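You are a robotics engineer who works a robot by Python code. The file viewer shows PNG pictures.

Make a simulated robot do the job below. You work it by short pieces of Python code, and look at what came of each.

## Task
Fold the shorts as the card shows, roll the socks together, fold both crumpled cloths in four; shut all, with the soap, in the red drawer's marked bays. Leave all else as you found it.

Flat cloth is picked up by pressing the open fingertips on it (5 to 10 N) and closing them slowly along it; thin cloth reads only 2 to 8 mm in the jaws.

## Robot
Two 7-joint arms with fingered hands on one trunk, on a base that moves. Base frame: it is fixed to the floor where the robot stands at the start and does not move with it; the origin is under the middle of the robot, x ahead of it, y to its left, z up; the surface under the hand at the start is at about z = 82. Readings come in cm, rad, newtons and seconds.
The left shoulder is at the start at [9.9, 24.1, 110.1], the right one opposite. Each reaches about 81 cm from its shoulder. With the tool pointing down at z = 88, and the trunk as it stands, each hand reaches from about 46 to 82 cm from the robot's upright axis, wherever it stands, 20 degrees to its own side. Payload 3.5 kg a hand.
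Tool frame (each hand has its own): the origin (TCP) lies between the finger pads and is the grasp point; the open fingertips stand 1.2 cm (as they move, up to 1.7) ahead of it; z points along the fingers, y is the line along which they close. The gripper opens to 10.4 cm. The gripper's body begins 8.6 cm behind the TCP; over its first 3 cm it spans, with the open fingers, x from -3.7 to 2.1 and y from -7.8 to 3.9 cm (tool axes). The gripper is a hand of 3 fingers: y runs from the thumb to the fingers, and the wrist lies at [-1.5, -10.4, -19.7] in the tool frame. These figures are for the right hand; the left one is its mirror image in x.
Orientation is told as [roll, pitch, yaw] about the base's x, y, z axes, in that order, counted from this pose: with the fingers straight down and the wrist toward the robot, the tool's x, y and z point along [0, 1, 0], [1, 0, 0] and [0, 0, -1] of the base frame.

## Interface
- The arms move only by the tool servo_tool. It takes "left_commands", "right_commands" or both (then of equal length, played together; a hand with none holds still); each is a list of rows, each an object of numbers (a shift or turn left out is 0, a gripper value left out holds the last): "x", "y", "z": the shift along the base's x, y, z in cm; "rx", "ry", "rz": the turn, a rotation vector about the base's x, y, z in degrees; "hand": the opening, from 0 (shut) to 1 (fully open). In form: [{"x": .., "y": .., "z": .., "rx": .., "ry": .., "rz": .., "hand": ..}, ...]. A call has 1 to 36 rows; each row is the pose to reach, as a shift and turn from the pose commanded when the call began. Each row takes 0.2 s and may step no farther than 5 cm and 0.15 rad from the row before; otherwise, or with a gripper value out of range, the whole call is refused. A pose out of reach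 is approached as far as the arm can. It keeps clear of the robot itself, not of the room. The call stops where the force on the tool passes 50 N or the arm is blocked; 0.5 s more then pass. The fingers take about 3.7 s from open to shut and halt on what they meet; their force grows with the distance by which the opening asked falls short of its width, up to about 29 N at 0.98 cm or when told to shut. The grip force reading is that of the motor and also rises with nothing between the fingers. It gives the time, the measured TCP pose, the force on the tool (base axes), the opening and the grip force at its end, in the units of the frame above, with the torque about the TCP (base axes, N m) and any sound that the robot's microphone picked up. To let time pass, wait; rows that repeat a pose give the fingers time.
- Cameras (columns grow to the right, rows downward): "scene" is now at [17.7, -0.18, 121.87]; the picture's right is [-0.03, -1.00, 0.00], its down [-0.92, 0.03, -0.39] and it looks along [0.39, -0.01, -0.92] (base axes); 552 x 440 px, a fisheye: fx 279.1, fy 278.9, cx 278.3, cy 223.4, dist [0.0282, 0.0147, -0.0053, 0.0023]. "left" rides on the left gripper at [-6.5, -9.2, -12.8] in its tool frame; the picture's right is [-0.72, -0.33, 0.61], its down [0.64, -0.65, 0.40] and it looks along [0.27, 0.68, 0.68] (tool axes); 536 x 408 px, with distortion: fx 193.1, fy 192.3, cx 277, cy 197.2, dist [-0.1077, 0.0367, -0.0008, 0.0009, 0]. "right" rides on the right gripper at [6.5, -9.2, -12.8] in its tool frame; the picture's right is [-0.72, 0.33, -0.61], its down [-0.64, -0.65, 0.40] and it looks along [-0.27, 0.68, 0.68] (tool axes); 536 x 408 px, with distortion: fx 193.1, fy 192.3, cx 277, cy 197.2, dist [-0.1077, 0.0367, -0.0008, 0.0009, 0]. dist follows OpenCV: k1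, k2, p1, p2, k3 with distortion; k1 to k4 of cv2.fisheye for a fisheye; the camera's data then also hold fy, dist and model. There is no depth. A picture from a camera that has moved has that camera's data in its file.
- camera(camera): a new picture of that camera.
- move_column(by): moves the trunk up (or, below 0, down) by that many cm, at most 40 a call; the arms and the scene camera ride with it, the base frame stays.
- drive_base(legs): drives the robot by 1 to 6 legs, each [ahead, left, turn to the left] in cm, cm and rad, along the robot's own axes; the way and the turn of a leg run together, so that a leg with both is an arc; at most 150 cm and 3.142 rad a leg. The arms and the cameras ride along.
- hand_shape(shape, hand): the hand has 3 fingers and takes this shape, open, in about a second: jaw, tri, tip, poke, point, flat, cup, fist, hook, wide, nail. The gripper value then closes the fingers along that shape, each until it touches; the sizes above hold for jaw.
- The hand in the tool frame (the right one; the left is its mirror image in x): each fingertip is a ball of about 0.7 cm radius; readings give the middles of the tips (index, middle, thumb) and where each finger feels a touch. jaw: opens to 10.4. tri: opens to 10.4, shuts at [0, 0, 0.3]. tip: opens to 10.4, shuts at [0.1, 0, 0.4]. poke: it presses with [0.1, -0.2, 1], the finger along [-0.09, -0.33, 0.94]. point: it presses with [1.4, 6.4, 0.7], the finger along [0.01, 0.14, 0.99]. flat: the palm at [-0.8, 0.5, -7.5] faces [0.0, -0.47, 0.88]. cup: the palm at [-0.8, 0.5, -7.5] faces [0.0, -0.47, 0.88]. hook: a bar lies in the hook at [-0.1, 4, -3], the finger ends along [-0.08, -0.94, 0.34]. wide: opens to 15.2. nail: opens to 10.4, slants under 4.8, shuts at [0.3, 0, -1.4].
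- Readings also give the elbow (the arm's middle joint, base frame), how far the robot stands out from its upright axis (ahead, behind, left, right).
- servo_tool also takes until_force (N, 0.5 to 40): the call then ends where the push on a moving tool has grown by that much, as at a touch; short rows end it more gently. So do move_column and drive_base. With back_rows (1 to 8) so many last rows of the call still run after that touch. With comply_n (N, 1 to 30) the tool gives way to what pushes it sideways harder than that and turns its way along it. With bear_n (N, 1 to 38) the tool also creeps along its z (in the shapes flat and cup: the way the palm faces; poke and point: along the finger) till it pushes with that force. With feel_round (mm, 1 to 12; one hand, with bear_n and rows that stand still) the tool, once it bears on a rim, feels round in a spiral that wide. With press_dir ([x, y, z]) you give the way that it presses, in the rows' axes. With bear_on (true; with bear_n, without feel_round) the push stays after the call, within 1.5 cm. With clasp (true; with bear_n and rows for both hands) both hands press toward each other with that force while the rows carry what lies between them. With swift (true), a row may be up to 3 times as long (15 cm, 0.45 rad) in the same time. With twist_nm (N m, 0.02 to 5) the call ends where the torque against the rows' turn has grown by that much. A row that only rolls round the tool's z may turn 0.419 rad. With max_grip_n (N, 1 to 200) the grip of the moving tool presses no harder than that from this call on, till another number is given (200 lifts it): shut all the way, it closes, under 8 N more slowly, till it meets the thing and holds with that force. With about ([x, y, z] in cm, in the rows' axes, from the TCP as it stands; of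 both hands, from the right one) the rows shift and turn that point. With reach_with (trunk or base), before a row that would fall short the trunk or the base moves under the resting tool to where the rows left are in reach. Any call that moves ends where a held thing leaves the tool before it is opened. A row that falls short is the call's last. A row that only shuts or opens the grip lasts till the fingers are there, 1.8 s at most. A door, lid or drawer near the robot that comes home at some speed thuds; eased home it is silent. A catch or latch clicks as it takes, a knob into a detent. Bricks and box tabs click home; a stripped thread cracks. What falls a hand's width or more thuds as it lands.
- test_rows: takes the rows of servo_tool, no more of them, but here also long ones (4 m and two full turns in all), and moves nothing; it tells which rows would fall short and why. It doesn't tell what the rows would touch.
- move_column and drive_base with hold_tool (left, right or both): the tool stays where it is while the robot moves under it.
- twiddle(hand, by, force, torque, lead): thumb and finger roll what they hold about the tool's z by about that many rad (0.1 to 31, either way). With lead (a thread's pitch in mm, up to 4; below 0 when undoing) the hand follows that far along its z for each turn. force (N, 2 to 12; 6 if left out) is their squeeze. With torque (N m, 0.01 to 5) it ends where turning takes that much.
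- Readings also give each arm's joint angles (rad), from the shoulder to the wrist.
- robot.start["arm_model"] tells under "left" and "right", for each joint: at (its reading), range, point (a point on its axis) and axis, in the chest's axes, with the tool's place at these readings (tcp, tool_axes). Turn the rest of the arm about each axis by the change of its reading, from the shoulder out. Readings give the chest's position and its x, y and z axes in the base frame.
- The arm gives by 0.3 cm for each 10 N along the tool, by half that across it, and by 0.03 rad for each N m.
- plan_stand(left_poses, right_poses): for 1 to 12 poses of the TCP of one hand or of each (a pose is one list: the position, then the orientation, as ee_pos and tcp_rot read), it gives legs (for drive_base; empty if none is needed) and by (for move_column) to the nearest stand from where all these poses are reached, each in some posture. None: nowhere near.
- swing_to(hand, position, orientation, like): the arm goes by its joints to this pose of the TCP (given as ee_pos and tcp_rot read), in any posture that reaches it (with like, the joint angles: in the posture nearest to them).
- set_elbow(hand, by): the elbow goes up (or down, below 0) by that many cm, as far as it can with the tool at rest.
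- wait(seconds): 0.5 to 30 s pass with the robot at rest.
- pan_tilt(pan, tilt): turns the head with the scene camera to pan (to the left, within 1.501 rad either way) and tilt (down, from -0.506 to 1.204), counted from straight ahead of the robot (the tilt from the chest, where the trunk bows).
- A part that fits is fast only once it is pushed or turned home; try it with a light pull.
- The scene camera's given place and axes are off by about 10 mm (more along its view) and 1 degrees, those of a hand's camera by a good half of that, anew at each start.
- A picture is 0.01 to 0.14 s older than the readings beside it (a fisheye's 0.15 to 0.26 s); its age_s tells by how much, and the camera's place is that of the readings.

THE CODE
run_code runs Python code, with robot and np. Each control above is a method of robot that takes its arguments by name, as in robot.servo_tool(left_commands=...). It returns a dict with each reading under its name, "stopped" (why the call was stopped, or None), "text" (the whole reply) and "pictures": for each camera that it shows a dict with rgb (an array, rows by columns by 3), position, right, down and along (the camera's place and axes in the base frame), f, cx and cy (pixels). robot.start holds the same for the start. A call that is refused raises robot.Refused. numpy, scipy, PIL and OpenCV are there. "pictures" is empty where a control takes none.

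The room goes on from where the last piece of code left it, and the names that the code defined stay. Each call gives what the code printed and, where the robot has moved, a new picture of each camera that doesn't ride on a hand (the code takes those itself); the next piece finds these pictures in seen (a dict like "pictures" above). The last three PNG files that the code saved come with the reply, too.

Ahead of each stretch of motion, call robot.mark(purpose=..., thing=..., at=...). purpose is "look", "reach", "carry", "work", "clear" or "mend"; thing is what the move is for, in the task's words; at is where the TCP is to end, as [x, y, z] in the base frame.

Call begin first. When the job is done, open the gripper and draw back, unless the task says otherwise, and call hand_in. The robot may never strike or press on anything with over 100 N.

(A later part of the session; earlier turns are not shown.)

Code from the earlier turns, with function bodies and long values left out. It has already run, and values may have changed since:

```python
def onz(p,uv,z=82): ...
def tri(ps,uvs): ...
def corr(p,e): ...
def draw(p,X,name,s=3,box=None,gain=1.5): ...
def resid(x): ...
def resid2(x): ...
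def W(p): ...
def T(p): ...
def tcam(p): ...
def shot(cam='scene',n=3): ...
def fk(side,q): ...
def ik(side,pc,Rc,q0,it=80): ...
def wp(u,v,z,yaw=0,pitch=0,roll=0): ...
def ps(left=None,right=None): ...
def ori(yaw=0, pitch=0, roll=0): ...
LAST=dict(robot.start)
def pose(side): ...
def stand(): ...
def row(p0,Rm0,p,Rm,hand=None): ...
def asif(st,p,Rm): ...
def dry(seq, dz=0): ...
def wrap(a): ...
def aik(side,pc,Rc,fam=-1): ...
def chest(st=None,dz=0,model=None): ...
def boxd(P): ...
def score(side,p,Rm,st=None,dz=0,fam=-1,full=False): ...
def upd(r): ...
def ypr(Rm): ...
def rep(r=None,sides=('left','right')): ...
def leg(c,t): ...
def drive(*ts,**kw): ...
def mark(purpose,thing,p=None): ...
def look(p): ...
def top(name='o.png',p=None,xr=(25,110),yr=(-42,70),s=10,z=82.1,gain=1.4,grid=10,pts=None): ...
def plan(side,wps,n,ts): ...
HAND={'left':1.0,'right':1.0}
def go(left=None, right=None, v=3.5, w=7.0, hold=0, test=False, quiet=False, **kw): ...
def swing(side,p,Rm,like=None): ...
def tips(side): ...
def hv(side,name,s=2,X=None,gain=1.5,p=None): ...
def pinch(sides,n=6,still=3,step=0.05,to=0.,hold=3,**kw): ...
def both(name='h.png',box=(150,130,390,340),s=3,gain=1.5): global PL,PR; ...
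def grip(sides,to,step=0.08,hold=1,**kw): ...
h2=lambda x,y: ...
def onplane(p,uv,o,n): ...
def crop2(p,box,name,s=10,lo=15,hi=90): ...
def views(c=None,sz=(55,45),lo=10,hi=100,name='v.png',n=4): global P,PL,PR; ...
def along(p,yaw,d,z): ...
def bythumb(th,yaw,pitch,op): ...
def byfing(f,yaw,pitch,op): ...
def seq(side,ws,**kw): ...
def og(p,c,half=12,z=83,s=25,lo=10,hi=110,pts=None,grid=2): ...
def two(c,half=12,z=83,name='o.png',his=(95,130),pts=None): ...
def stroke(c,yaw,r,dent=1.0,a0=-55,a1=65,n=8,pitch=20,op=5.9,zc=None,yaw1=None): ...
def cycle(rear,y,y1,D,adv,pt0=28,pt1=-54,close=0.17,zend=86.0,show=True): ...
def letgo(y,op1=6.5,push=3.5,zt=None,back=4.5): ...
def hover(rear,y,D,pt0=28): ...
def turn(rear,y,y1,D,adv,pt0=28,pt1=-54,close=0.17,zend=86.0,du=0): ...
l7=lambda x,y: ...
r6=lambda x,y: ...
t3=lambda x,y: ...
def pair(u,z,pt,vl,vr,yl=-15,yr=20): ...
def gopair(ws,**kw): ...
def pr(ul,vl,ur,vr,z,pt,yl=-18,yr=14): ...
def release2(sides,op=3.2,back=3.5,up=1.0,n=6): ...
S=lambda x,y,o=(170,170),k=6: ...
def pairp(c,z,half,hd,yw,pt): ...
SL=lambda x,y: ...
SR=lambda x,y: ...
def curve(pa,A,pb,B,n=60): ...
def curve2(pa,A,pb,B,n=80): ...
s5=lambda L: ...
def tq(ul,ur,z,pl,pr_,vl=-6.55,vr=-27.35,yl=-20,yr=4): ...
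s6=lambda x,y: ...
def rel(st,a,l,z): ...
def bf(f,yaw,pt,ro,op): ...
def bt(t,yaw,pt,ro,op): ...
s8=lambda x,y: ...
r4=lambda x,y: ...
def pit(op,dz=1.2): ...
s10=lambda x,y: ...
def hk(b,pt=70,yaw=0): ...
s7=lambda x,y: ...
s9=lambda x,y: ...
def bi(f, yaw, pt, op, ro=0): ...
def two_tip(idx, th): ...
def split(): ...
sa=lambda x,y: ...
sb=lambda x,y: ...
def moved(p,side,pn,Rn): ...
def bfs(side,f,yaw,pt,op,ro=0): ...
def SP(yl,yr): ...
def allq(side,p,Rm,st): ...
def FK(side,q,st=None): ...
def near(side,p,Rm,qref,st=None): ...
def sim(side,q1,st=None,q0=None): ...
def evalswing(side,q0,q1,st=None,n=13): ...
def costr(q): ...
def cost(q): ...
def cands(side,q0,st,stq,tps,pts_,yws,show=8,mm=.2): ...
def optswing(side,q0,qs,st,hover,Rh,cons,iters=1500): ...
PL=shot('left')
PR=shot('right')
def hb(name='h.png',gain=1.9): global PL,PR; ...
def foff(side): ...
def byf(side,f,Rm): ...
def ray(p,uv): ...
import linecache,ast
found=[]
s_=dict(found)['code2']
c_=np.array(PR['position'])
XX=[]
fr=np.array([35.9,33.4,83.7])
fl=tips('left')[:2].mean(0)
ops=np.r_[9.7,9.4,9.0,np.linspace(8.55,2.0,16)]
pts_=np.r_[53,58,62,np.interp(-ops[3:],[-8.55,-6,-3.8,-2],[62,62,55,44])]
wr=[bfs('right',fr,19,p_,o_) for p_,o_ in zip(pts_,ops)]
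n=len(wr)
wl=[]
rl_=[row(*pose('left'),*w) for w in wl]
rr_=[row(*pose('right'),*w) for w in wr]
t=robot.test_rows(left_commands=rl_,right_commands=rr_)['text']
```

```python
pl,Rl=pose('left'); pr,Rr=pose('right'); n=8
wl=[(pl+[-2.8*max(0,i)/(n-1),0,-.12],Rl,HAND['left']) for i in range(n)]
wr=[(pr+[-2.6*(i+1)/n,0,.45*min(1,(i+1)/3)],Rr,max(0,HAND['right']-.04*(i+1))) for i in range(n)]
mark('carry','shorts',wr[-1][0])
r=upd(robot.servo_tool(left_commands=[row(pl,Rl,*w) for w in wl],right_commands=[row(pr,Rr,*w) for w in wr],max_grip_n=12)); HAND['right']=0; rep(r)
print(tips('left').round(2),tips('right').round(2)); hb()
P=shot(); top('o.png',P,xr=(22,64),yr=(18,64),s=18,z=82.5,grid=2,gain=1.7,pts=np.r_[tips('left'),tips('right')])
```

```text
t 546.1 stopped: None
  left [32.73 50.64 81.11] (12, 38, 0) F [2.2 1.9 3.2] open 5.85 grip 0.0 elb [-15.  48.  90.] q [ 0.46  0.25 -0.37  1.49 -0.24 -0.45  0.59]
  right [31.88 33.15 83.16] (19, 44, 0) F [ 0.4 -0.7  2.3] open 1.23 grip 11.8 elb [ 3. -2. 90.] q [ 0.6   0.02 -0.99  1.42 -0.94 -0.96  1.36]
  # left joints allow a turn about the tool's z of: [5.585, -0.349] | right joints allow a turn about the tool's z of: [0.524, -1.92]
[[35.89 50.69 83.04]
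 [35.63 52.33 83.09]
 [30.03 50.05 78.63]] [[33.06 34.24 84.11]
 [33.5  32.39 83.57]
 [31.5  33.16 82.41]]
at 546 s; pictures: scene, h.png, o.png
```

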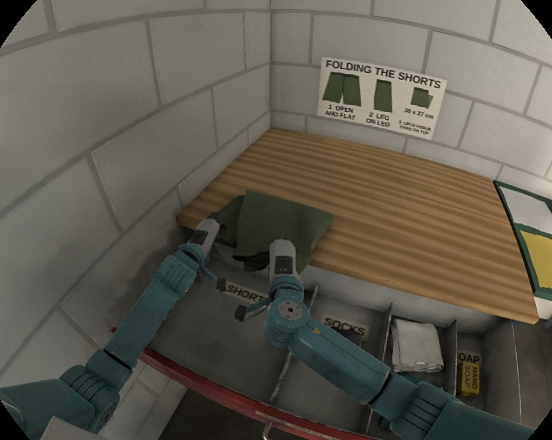

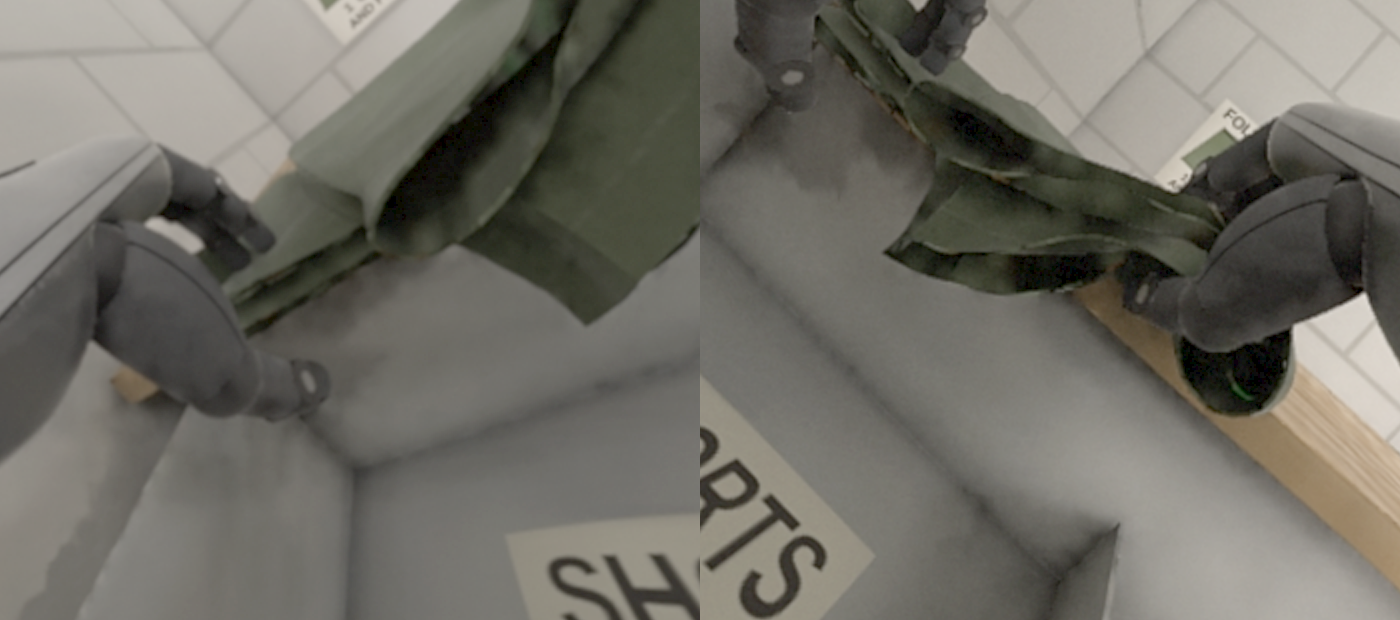

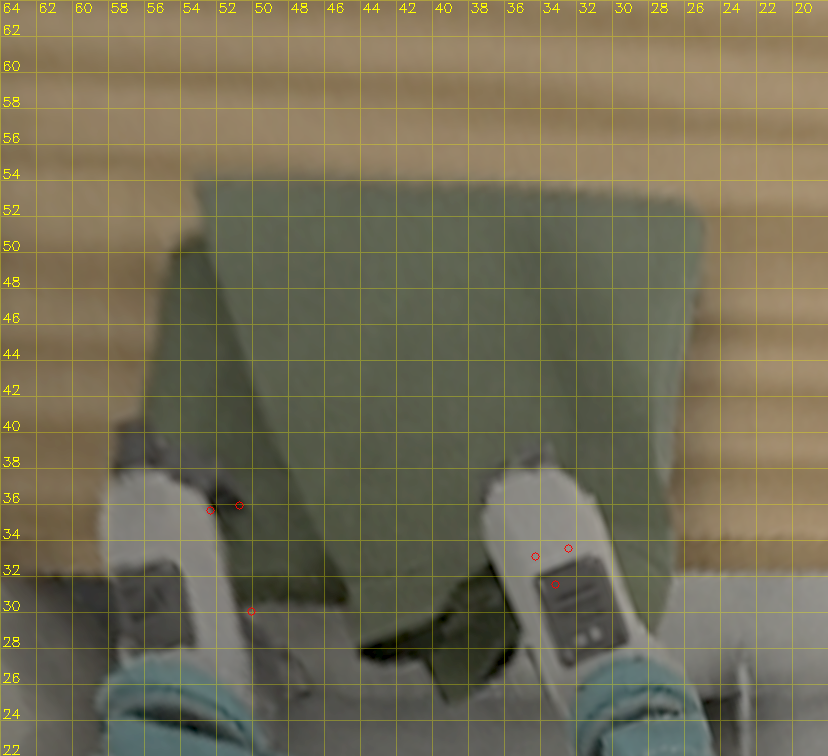

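```python
def btl(t,yaw,pt,op):
    Rm=ori(yaw,pt); return (np.asarray(t,float)-Rm@np.array([0,-(op/2+.76),.3]),Rm,op/10.4)
wl=[btl((30.3,50.2,78.7),12,41,6.4),btl((30.9,50.3,78.3),12,43,6.9),btl((32.2,50.6,78.1),12,44,7.1),btl((33.25,50.9,78.1),12,44,7.1)]
for o_ in np.linspace(6.6,0.5,14):
    z=np.interp(-o_,[-7.1,-2,-.5],[78.1,81.45,82.15]); wl.append(btl((33.4,np.interp(-o_,[-7.1,-.5],[50.9,51.3]),z),12,44,o_))
wl+= [(wl[-1][0],wl[-1][1],0.)]*3
rl_=[row(*pose('left'),*w) for w in wl]
t=robot.test_rows(left_commands=rl_)['text']; print(t.split('\n')[0])
if 'every row' in t:
    mark('reach','shorts',wl[-1][0])
    r=upd(robot.servo_tool(left_commands=rl_,max_grip_n=12)); HAND['left']=0; rep(r)
    print(tips('left').round(2),tips('right').round(2)); hb()
```

```text
every row is in reach
t 551.1 stopped: None
  left [33.87 51.46 82.87] (12, 44, 0) F [2.8 1.3 0. ] open 0.99 grip 11.9 elb [-15.  47.  90.] q [ 0.46  0.22 -0.31  1.46 -0.3  -0.33  0.6 ]
  right [31.91 33.14 83.16] (19, 44, 0) F [ 0.1 -1.1  2.2] open 1.23 grip 11.7 elb [ 3. -2. 90.] q [ 0.6   0.02 -0.99  1.42 -0.94 -0.96  1.36]
  # left_mean force: [2.97, 0.6, -0.42] | right_mean force: [-0.36, -1.19, 2.14] | left joints allow a turn about the tool's z of: [5.411, -0.349]
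[[34.84 51.12 83.26]
 [34.37 52.7  83.24]
 [33.39 51.27 82.17]] [[33.09 34.22 84.11]
 [33.46 32.53 83.61]
 [31.52 33.15 82.41]]
at 551 s; pictures: scene, h.png
```

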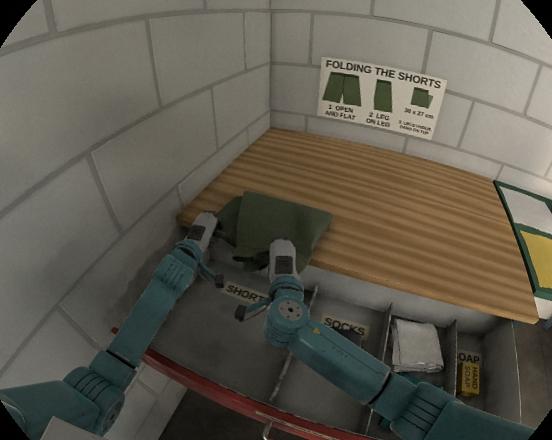

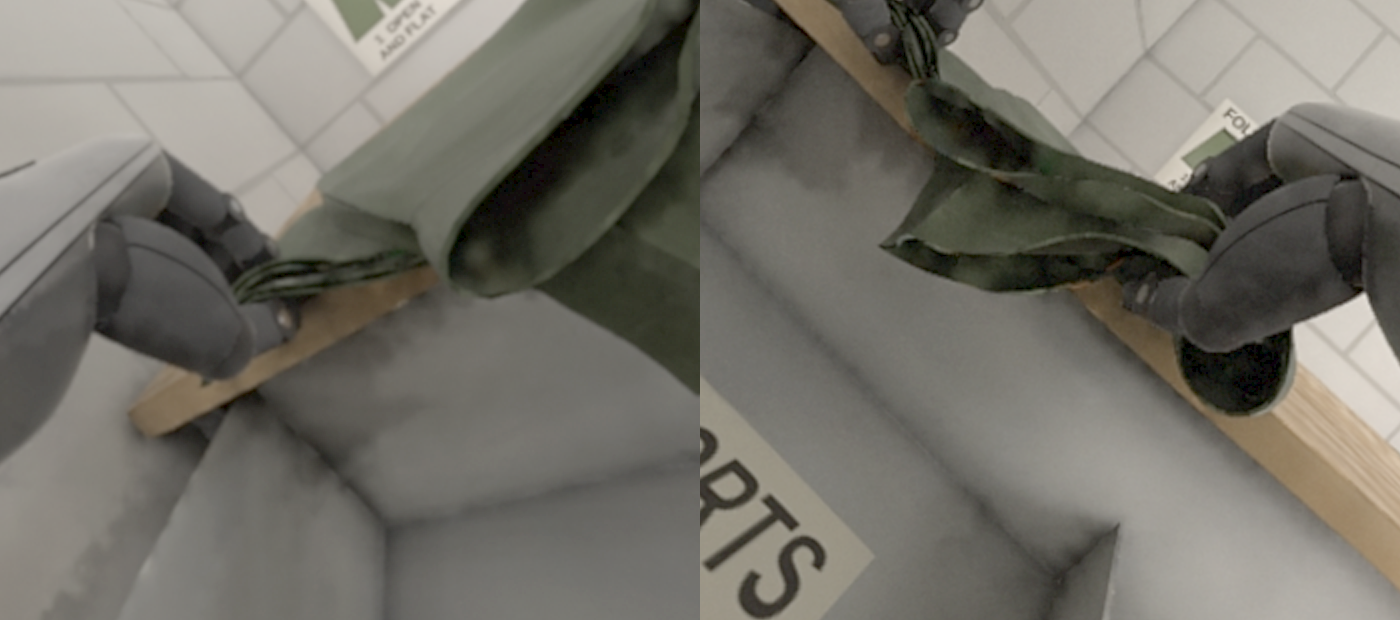

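```python
PR=shot('right',8); a=crop2(PR,(200,170,370,310),'c.png',s=7,lo=5,hi=60)
```

```text
at 551 s; pictures: c.png
```

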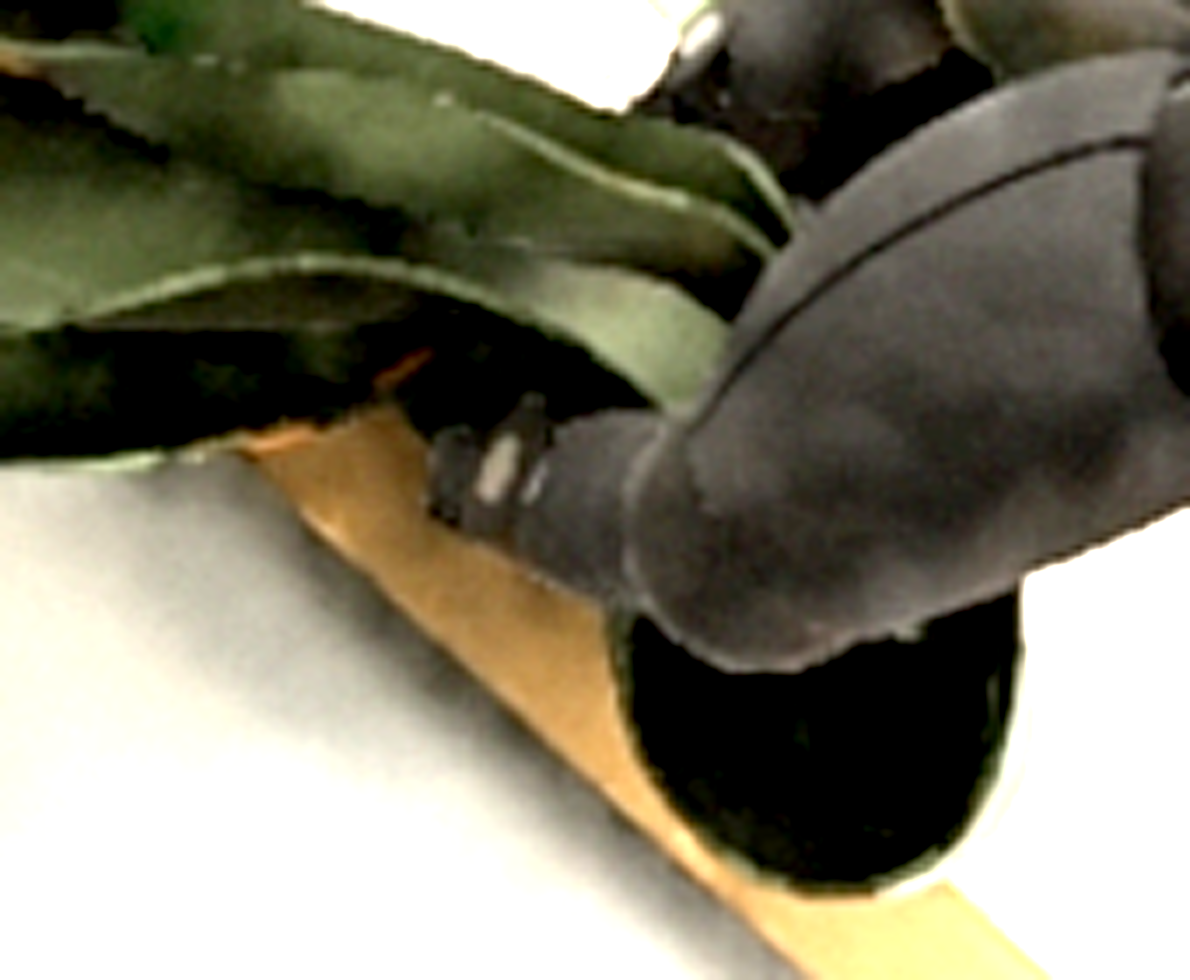

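```python
KEY=[(27.5,1.0,81.2,40),(22.3,1.7,76.0,29),(18.6,1.7,71.6,16),(15.6,1.7,67.3,2)]
pl,_=pose('left'); pr,_=pose('right'); off=pl-pr
def wp(k): 
    p=np.array([k[0],pr[1]+k[1],k[2]]); return (p+[off[0],off[1],0],ori(12,k[3]+ (0 if k[3]>35 else 4)),0),(p,ori(19,k[3]),0)
qs={s:np.array(LAST[s+'_joint angles']) for s in ('left','right')}
for k in KEY:
    for s,w in zip(('left','right'),wp(k)):
        qs[s]=near(s,w[0],w[1],qs[s]); p,Rm,pts=FK(s,qs[s]); cam=p+Rm@np.array([6.5 if s=='right' else -6.5,-9.2,-12.8])
        seg=pts[3]+np.linspace(0,1,20)[:,None]*(pts[5]-pts[3]); cl=np.hypot(np.maximum(np.abs(seg[:,0]+.5)-1,0),np.maximum(seg[:,2]-79.2,0)).min()
        print(s,w[0].round(1),qs[s].round(2),'el',pts[3].round(0),'wr',pts[5].round(0),'cam',cam.round(1),'clear',round(cl,1))
Lw=[wp(k)[0] for k in KEY]; Rw=[wp(k)[1] for k in KEY]
if go(left=Lw,right=Rw,test=True):
    mark('carry','shorts',Rw[-1][0]); r=go(left=Lw[:2],right=Rw[:2],v=1.4,w=3); hb()
```

```text
left [29.5 52.5 81.2] [ 0.34  0.3  -0.3   1.6  -0.2  -0.4   0.56] el [-19.  49.  89.] wr [ 9. 50. 90.] cam [15.9 42.9 85.1] clear 10.2
right [27.5 34.1 81.2] [ 0.54 -0.02 -1.04  1.45 -0.92 -1.04  1.32] el [ 1. -1. 90.] wr [ 8. 26. 90.] cam [10.9 35.3 85.1] clear 10.5
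left [24.3 53.2 76. ] [ 0.22  0.38 -0.3   1.64 -0.13 -0.43  0.55] el [-23.  50.  89.] wr [ 5. 51. 87.] cam [11.2 43.8 81.7] clear 8.0
right [22.3 34.8 76. ] [ 0.47 -0.08 -1.06  1.42 -0.82 -1.11  1.26] el [-2.  0. 89.] wr [ 5. 27. 88.] cam [ 6.7 36.3 82.7] clear 9.5
left [20.6 53.2 71.6] [ 0.21  0.44 -0.34  1.65  0.06 -0.61  0.46] el [-24.  51.  90.] wr [ 4. 51. 87.] cam [ 9.2 44.1 80.5] clear 7.7
right [18.6 34.8 71.6] [ 0.48 -0.11 -1.08  1.37 -0.6  -1.18  1.2 ] el [-2.  1. 89.] wr [ 4. 28. 88.] cam [ 4.8 36.9 81.4] clear 9.2
left [17.6 53.2 67.3] [ 0.25  0.44 -0.35  1.58  0.23 -0.8   0.32] el [-23.  51.  90.] wr [ 5. 52. 86.] cam [ 8.6 44.6 79.1] clear 7.2
right [15.6 34.8 67.3] [ 0.52 -0.16 -1.06  1.23 -0.37 -1.21  1.13] el [-1.  3. 90.] wr [ 6. 30. 87.] cam [ 4.4 37.8 79.8] clear 8.9
8 rows: every row is in reach
t 553.6 stopped: None
  left [24.18 53.17 75.95] (12, 33, 0) F [ 1.3  0.9 -2.6] open 0.68 grip 11.9 elb [-23.  50.  89.] q [ 0.23  0.4  -0.33  1.65 -0.16 -0.43  0.61]
  right [22.25 34.87 75.9 ] (19, 29, 0) F [ 0.4 -0.5  0.3] open 1.21 grip 11.6 elb [ 1. -0. 90.] q [ 0.57 -0.03 -1.19  1.41 -0.73 -1.19  1.35]
  # left joints allow a turn about the tool's z of: [5.411, -0.524] | right joints allow a turn about the tool's z of: [0.349, -1.745]
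at 556 s; pictures: scene, h.png
```

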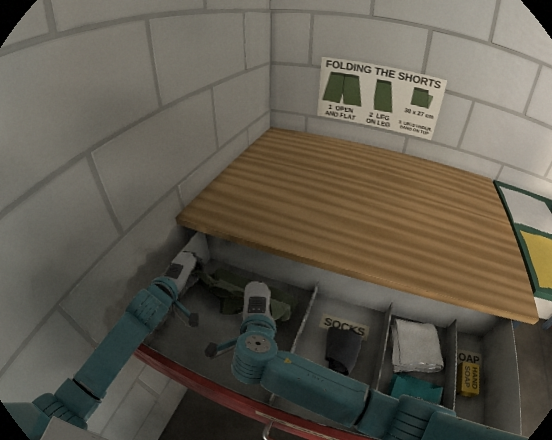

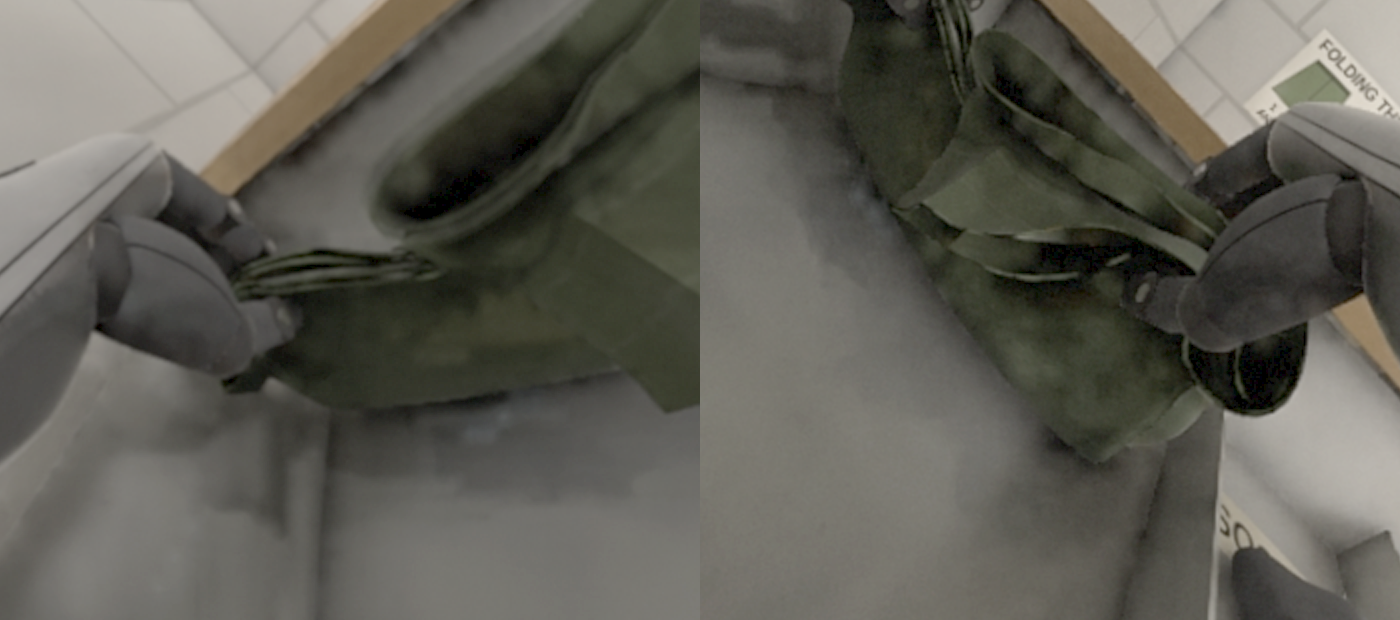

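```python
P=shot(n=6); crop2(P,(150,225,340,375),'c.png',s=6,lo=10,hi=90)
PR=shot('right',6); PL=shot('left',6)
print(onz(PR,[(50+(1100-700)/2,90+460/2),(50+(1000-700)/2,90+370/2),(50+(900-700)/2,90+225/2)],65).round(1))
print(onz(PL,[(150+330/2,90+405/2),(150+480/2,90+392/2),(150+610/2,90+370/2)],65).round(1))
print(tri([PL,PR],[(150+668/2,90+412/2),(50+(892-700)/2,90+208/2)]))
hv('left','h.png',p=PL,gain=2.6)
```

```text
[[24.9 28.7 65. ]
 [23.9 36.4 65. ]
 [25.2 47.  65. ]]
[[28.4 59.3 65. ]
 [25.5 49.6 65. ]
 [24.3 44.3 65. ]]
(array([18.27976257, 43.66510016, 71.5840368 ]), [0.18980399264744835, 0.18980399264745343])
at 556 s; pictures: c.png, h.png
```

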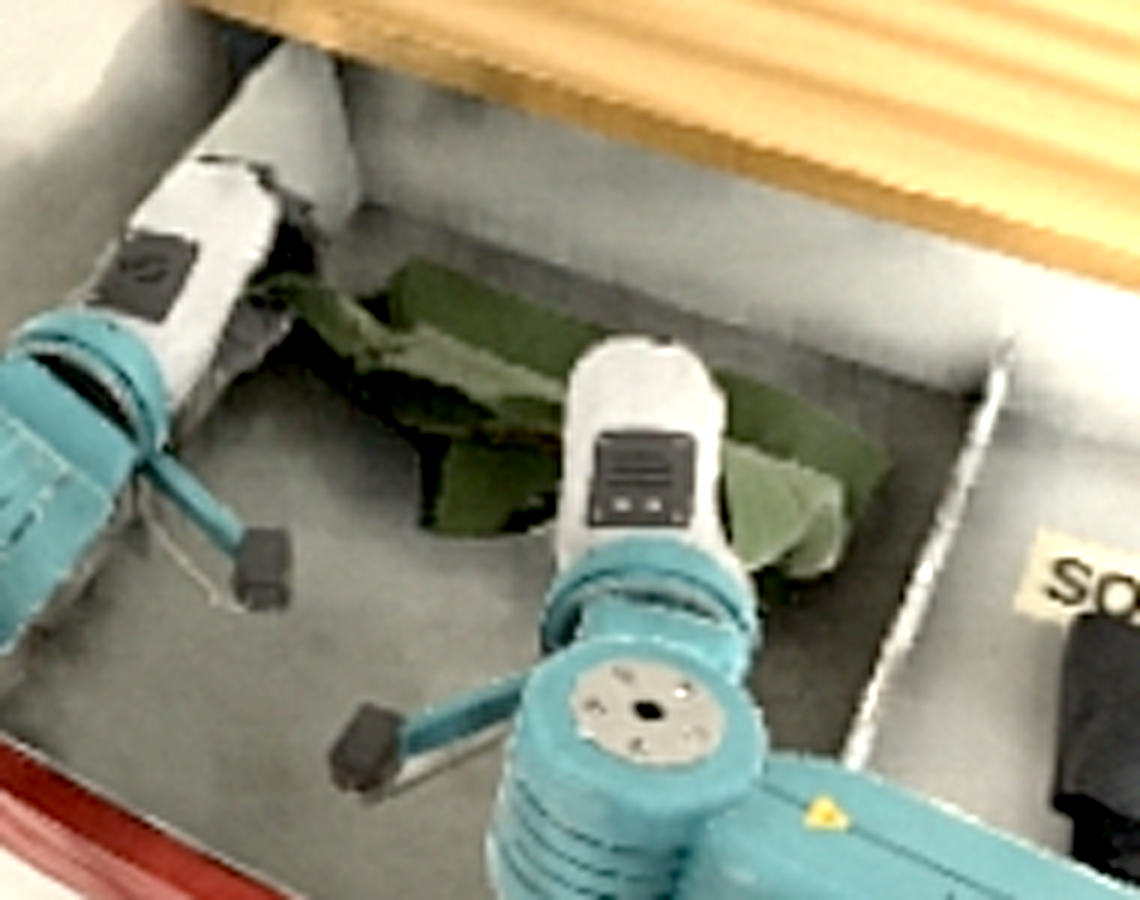

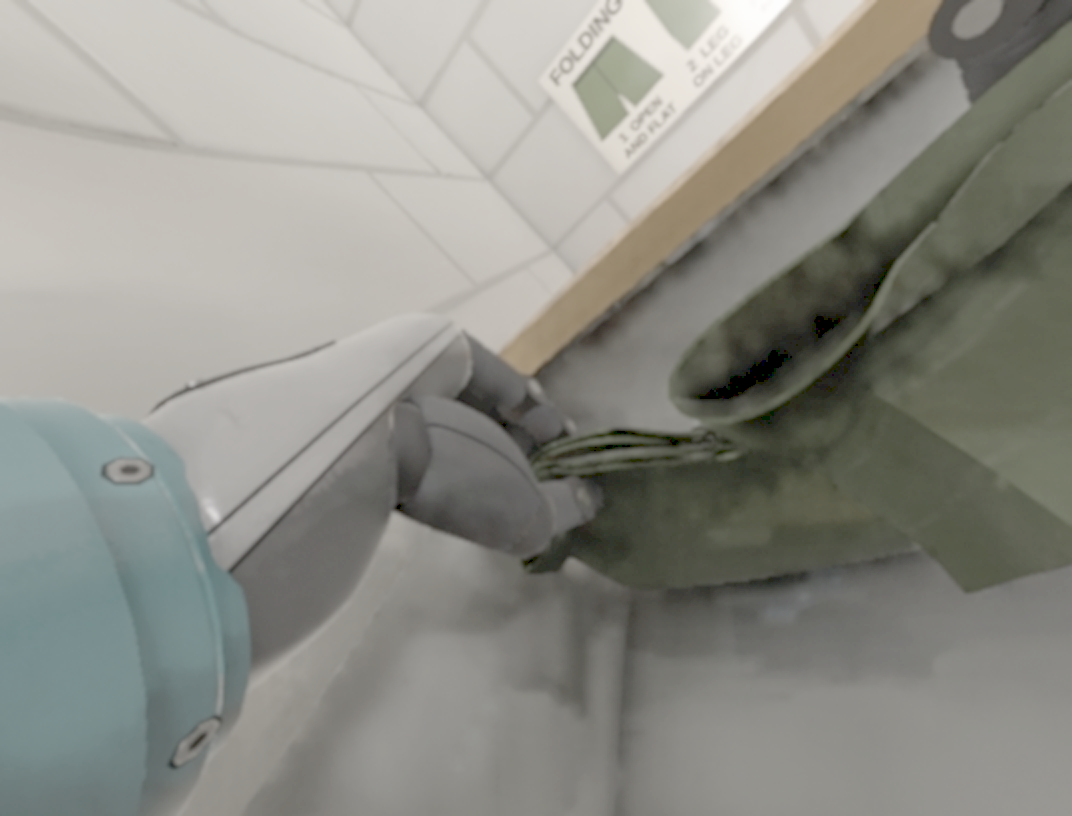

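```python
print(onz(P,[(220,268),(298.3,301.7),(260,283)],66.5).round(1))
KEY2=[(18.8,1.7,72.6,18),(16.2,1.7,69.3,6),(14.8,1.7,66.9,-2)]
Lw=[wp(k)[0] for k in KEY2]; Rw=[wp(k)[1] for k in KEY2]
Lw=[(w[0]-[0,0,.3*i],ori(12,p_),0) for i,(w,p_) in enumerate(zip(Lw,(24,14,8)))]
qs={s:np.array(LAST[s+'_joint angles']) for s in ('left','right')}
for a,b in zip(Lw,Rw):
    for s,w in (('left',a),('right',b)):
        qs[s]=near(s,w[0],w[1],qs[s]); p,Rm,pts=FK(s,qs[s]); cam=p+Rm@np.array([6.5 if s=='right' else -6.5,-9.2,-12.8])
        seg=pts[3]+np.linspace(0,1,20)[:,None]*(pts[5]-pts[3]); cl=np.hypot(np.maximum(np.abs(seg[:,0]+.5)-1,0),np.maximum(seg[:,2]-79.2,0)).min()
        print(s,w[0].round(1),'el',pts[3].round(0),'wr',pts[5].round(0),'cam',cam.round(1),'clear',round(cl,1))
if go(left=Lw,right=Rw,test=True):
    mark('carry','shorts',Rw[-1][0]); r=go(left=Lw,right=Rw,v=1.0,w=3,until_force=10); hb(gain=2.4)
    P=shot(n=4); crop2(P,(140,225,340,395),'c.png',s=5,lo=10,hi=90)
```

```text
[[33.8 53.5 66.5]
 [31.6 27.5 66.5]
 [33.5 39.9 66.5]]
left [20.8 53.2 72.6] el [-24.  53.  90.] wr [ 3. 51. 86.] cam [ 8.8 44.  80.6] clear 7.5
right [18.8 34.8 72.6] el [ 1.  0. 90.] wr [ 4. 28. 88.] cam [ 4.7 36.8 81.9] clear 9.6
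left [18.2 53.2 69. ] el [-24.  54.  91.] wr [ 3. 52. 86.] cam [ 7.7 44.3 79.2] clear 6.8
right [16.2 34.8 69.3] el [ 1.  2. 91.] wr [ 5. 29. 88.] cam [ 4.2 37.6 81.1] clear 9.7
left [16.8 53.2 66.3] el [-24.  54.  91.] wr [ 4. 52. 84.] cam [ 7.5 44.5 77.7] clear 5.8
right [14.8 34.8 66.9] el [ 1.  3. 91.] wr [ 6. 30. 87.] cam [ 4.4 38.1 80. ] clear 9.6
5 rows: every row is in reach
t 561.3 stopped: None
  left [16.78 53.19 66.34] (12, 8, 0) F [0.5 0.1 1. ] open 0.68 grip 12.4 elb [-23.  54.  91.] q [ 0.27  0.56 -0.52  1.57  0.15 -0.7   0.57]
  right [14.8  34.86 67.08] (19, -2, 0) F [1.4 1.1 3.4] open 1.06 grip 12.3 elb [ 5.  3. 93.] q [ 0.78 -0.09 -1.43  1.22  0.   -1.28  1.4 ]
  # left joints allow a turn about the tool's z of: [0.524, -1.047] | right joints allow a turn about the tool's z of: [0.349, -1.222]
at 562 s; pictures: scene, h.png, c.png
```

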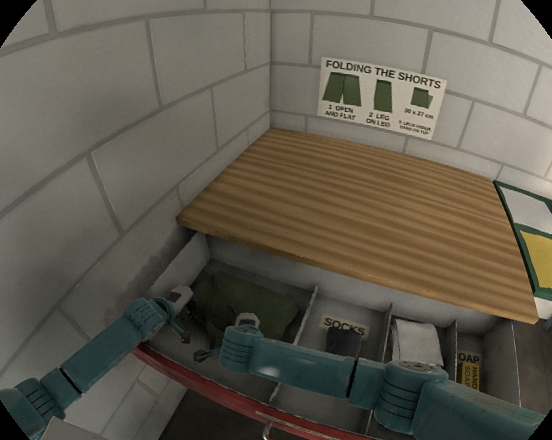

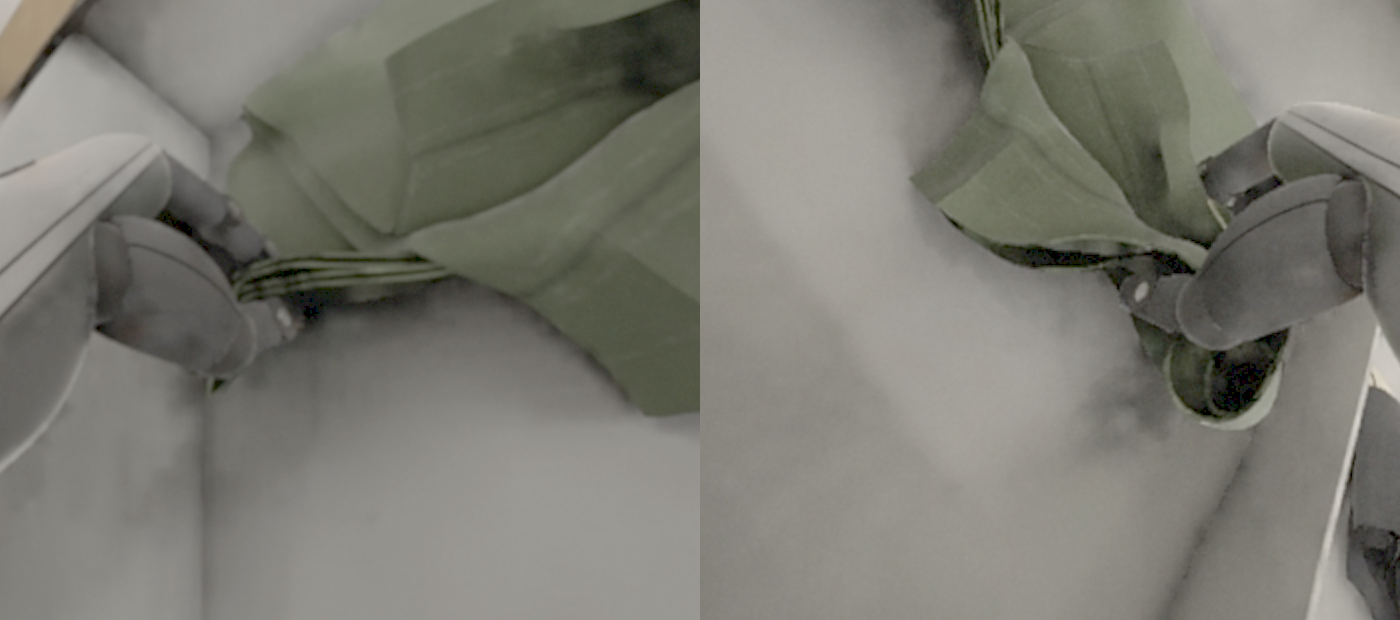

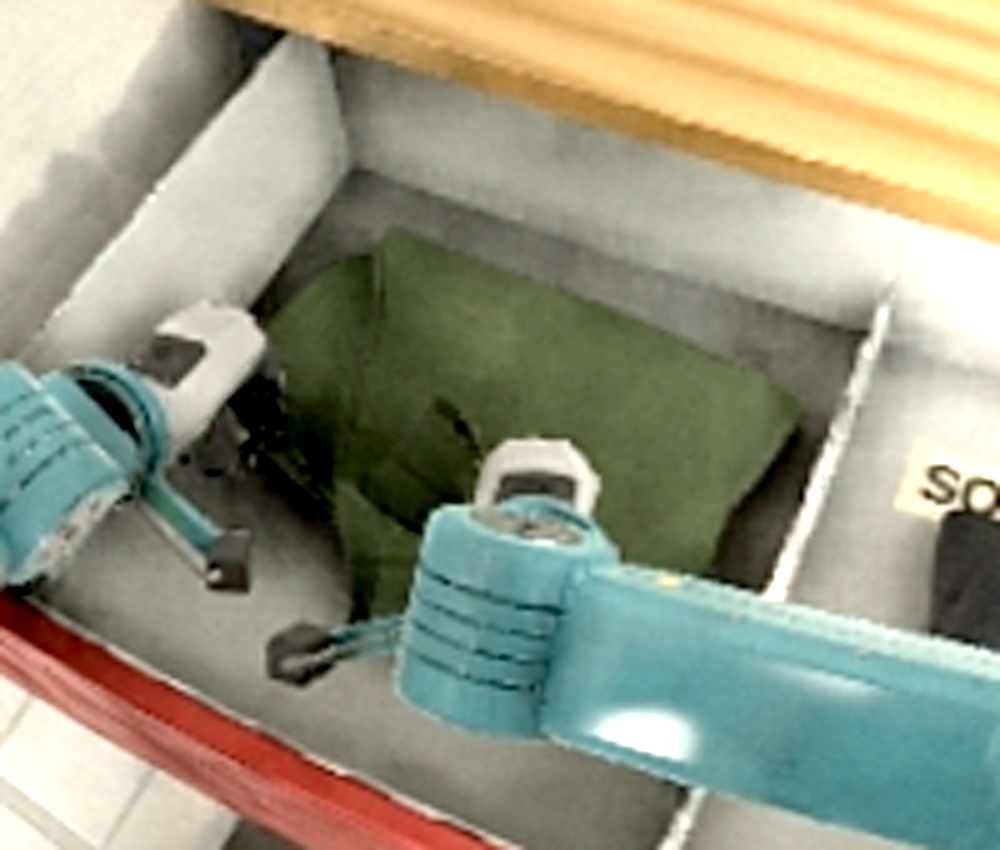

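```python
fr=tips('right')[:2].mean(0); fl=tips('left')[:2].mean(0); print(fr.round(1),fl.round(1))
n=15; wl=[];wr=[]
for i in range(1,n+1):
    o_=np.interp(i,[0,10,15],[1.1,6,6]); bk=np.interp(i,[0,6,15],[0,0,4.5]); up=np.interp(i,[0,5,8,15],[0,0,.6,.6]); p_=np.interp(i,[0,10,15],[-2,-14,-22])
    wr.append(bfs('right',fr+[-bk,0,up],19,p_,o_))
    o_=np.interp(i,[0,8,15],[.7,4.5,4.5]); bk=np.interp(i,[0,6,12,15],[0,0,2.2,2.4]); up=np.interp(i,[0,5,8,12,15],[0,0,.3,.3,2.5]); p_=np.interp(i,[0,10,15],[8,-5,-6])
    wl.append(bfs('left',fl+[-bk,0,up],12,p_,o_))
for s,ws in (('left',wl),('right',wr)):
    for w in ws[2::3]:
        print(s,w[0].round(1),'cam',(w[0]+w[1]@np.array([6.5 if s=='right' else -6.5,-9.2,-12.8])).round(1),'wr',(w[0]+w[1]@np.array([-1.5 if s=='right' else 1.5,-10.4,-19.7])).round(1))
rl_=[row(*pose('left'),*w) for w in wl]; rr_=[row(*pose('right'),*w) for w in wr]
t=robot.test_rows(left_commands=rl_,right_commands=rr_)['text']; print(t.split('\n')[0])
if 'every row' in t:
    mark('clear','shorts',wr[-1][0])
    r=upd(robot.servo_tool(left_commands=rl_,right_commands=rr_,until_force=12)); HAND['left']=wl[-1][2]; HAND['right']=wr[-1][2]; rep(r)
    hb(gain=2.4); P=shot(n=4); crop2(P,(140,225,340,395),'c.png',s=5,lo=10,hi=90)
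```

```text
[16.2 35.  66.6] [17.6 53.7 66.2]
left [15.9 53.  66.4] cam [ 7.3 44.6 78.5] wr [ 4.  52.1 85.3]
left [15.2 52.9 66.6] cam [ 7.5 44.6 79.4] wr [ 4.6 52.2 86.3]
left [13.6 52.8 67. ] cam [ 6.8 44.7 80.4] wr [ 4.4 52.4 87.3]
left [12.6 52.8 67.1] cam [ 6.1 44.8 80.7] wr [ 3.9 52.5 87.7]
left [12.4 52.8 69.3] cam [ 6.1 44.8 83. ] wr [ 4.  52.6 90. ]
right [14.2 34.6 67.1] cam [ 4.6 38.2 80.8] wr [ 6.7 30.5 87.8]
right [13.6 34.4 67.6] cam [ 4.8 38.3 81.7] wr [ 7.3 30.7 88.7]
right [11.4 34.2 68.3] cam [ 3.5 38.3 82.8] wr [ 6.5 30.9 89.8]
right [ 9.8 34.1 68.6] cam [ 3.  38.7 83.6] wr [ 6.4 31.4 90.5]
right [ 8.4 34.2 68.9] cam [ 2.8 39.1 84.2] wr [ 6.8 32.  91.1]
every row is in reach
t 566.3 stopped: None
  left [12.41 52.76 69.27] (12, -6, 0) F [ 0.6 -0.2  0.5] open 4.36 grip 0.0 elb [-23.  57.  93.] q [ 0.32  0.68 -0.55  1.75  0.4  -1.05  0.52]
  right [ 8.45 34.16 68.8 ] (19, -22, 0) F [0.8 0.2 0.1] open 6.07 grip 0.0 elb [ 7.  5. 96.] q [ 0.91 -0.12 -1.48  1.25  0.49 -1.43  1.37]
  # left joints allow a turn about the tool's z of: [2.269, -1.222] | right joints allow a turn about the tool's z of: [0.524, -1.745]
at 566 s; pictures: scene, h.png, c.png
```

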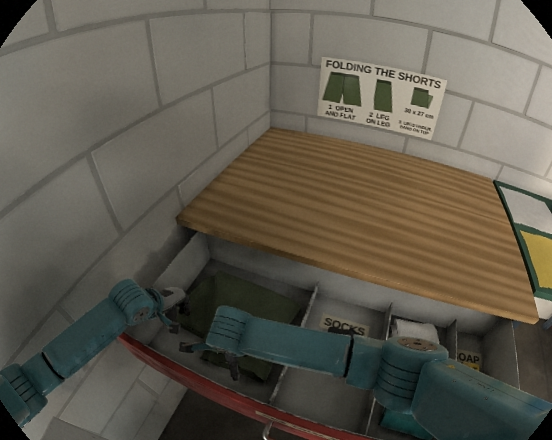

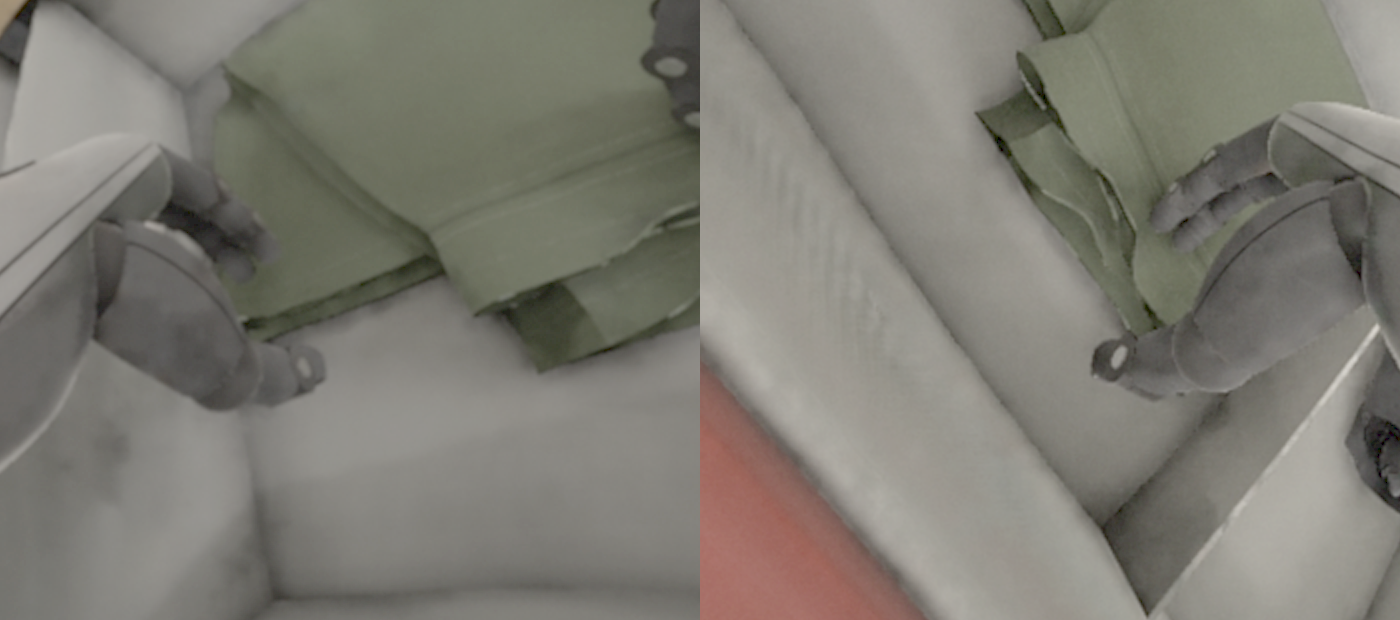

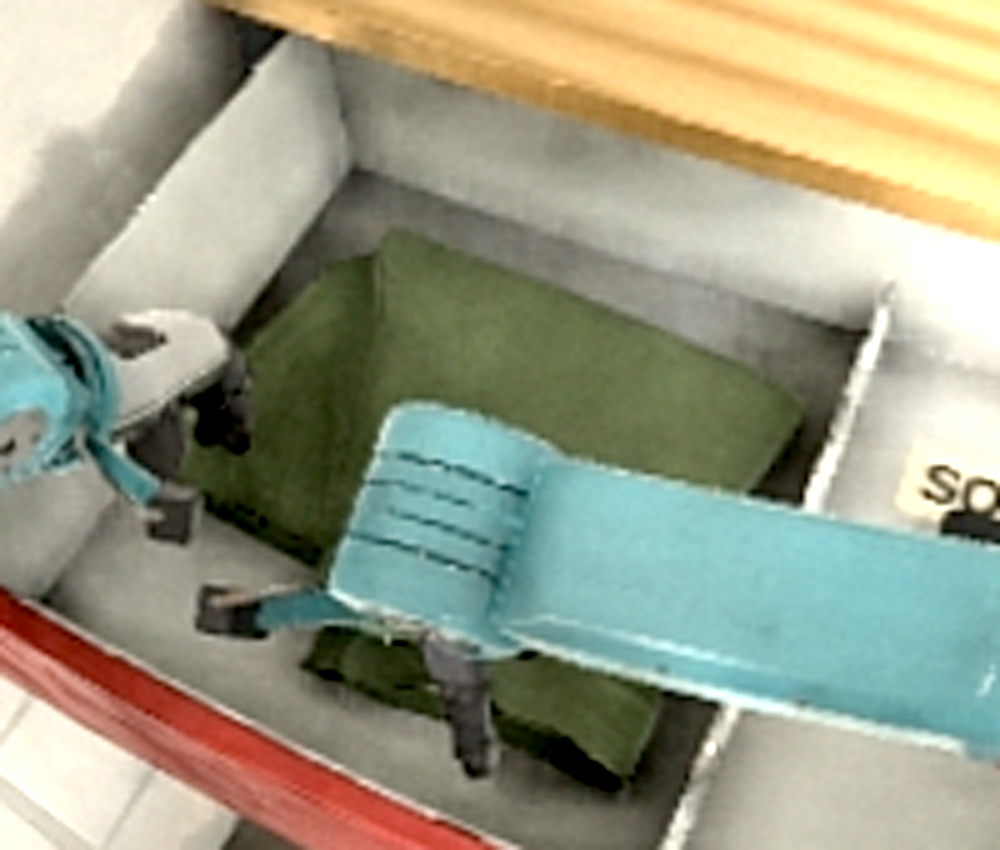

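```python
Lw=[((15,51.5,77),ori(13,10),None),((15,48,88),ori(15,35),.3)]
Rw=[((10,33.5,78),ori(19,-15),None),((20,12,92),ori(19,20),None)]
Lw=[(w[0],w[1],HAND['left'] if w[2] is None else w[2]) for w in Lw]; Rw=[(w[0],w[1],HAND['right']) for w in Rw]
if go(left=Lw,right=Rw,test=True):
    mark('clear','shorts',Rw[-1][0]); r=go(left=Lw[:1],right=Rw[:1],v=3,w=6)
    hb(gain=2.2)
```

```text
11 rows: right hand would fall short: row 11 (row 11: joint 4 at its end (1 is at the shoulder); short by 2.6 cm and 0.035 rad; the last pose is in reach with the trunk moved by 5.0 cm; with reach_with the robot looks for a place from which the rows are in reach)
at 566 s; pictures: scene
```

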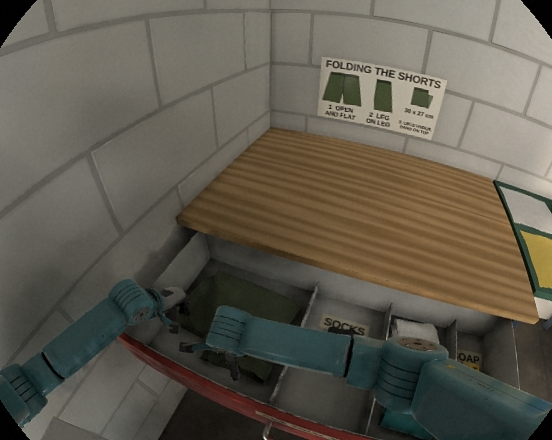

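```python
Lw=[((15,51.5,77),ori(13,10),HAND['left']),((17,49,88),ori(15,35),HAND['left'])]
Rw=[((11,33,78),ori(19,-12),HAND['right']),((28,10,91),ori(19,25),HAND['right'])]
if go(left=Lw,right=Rw,test=True):
    mark('clear','shorts',Rw[-1][0]); r=go(left=Lw,right=Rw,v=3.2,w=6)
    P=shot(n=6); crop2(P,(140,225,500,440),'c.png',s=4,lo=10,hi=110)
    top('o.png',P,xr=(2,42),yr=(20,64),s=20,z=65.5,grid=2,gain=2.2)
    PL=shot('left'); hv('left','h.png',p=PL,gain=2.2)
```

```text
12 rows: every row is in reach
t 569.9 stopped: None
  left [16.93 49.02 88.04] (15, 35, 0) F [ 0.9  2.4 -1.9] open 4.36 grip 0.1 elb [-28.  54.  91.] q [ 0.08  0.59 -0.36  2.28 -0.24 -0.9   0.79]
  right [27.95 10.03 90.92] (19, 25, 0) F [-0.3 -0.6 -0.1] open 6.07 grip 0.0 elb [ 12. -25. 107.] q [ 1.19  0.98 -1.51  2.37  0.01 -1.35  1.52]
  # left joints allow a turn about the tool's z of: [5.236, -0.873] | right joints allow a turn about the tool's z of: [0.698, -1.222]
at 570 s; pictures: scene, c.png, o.png, h.png
```

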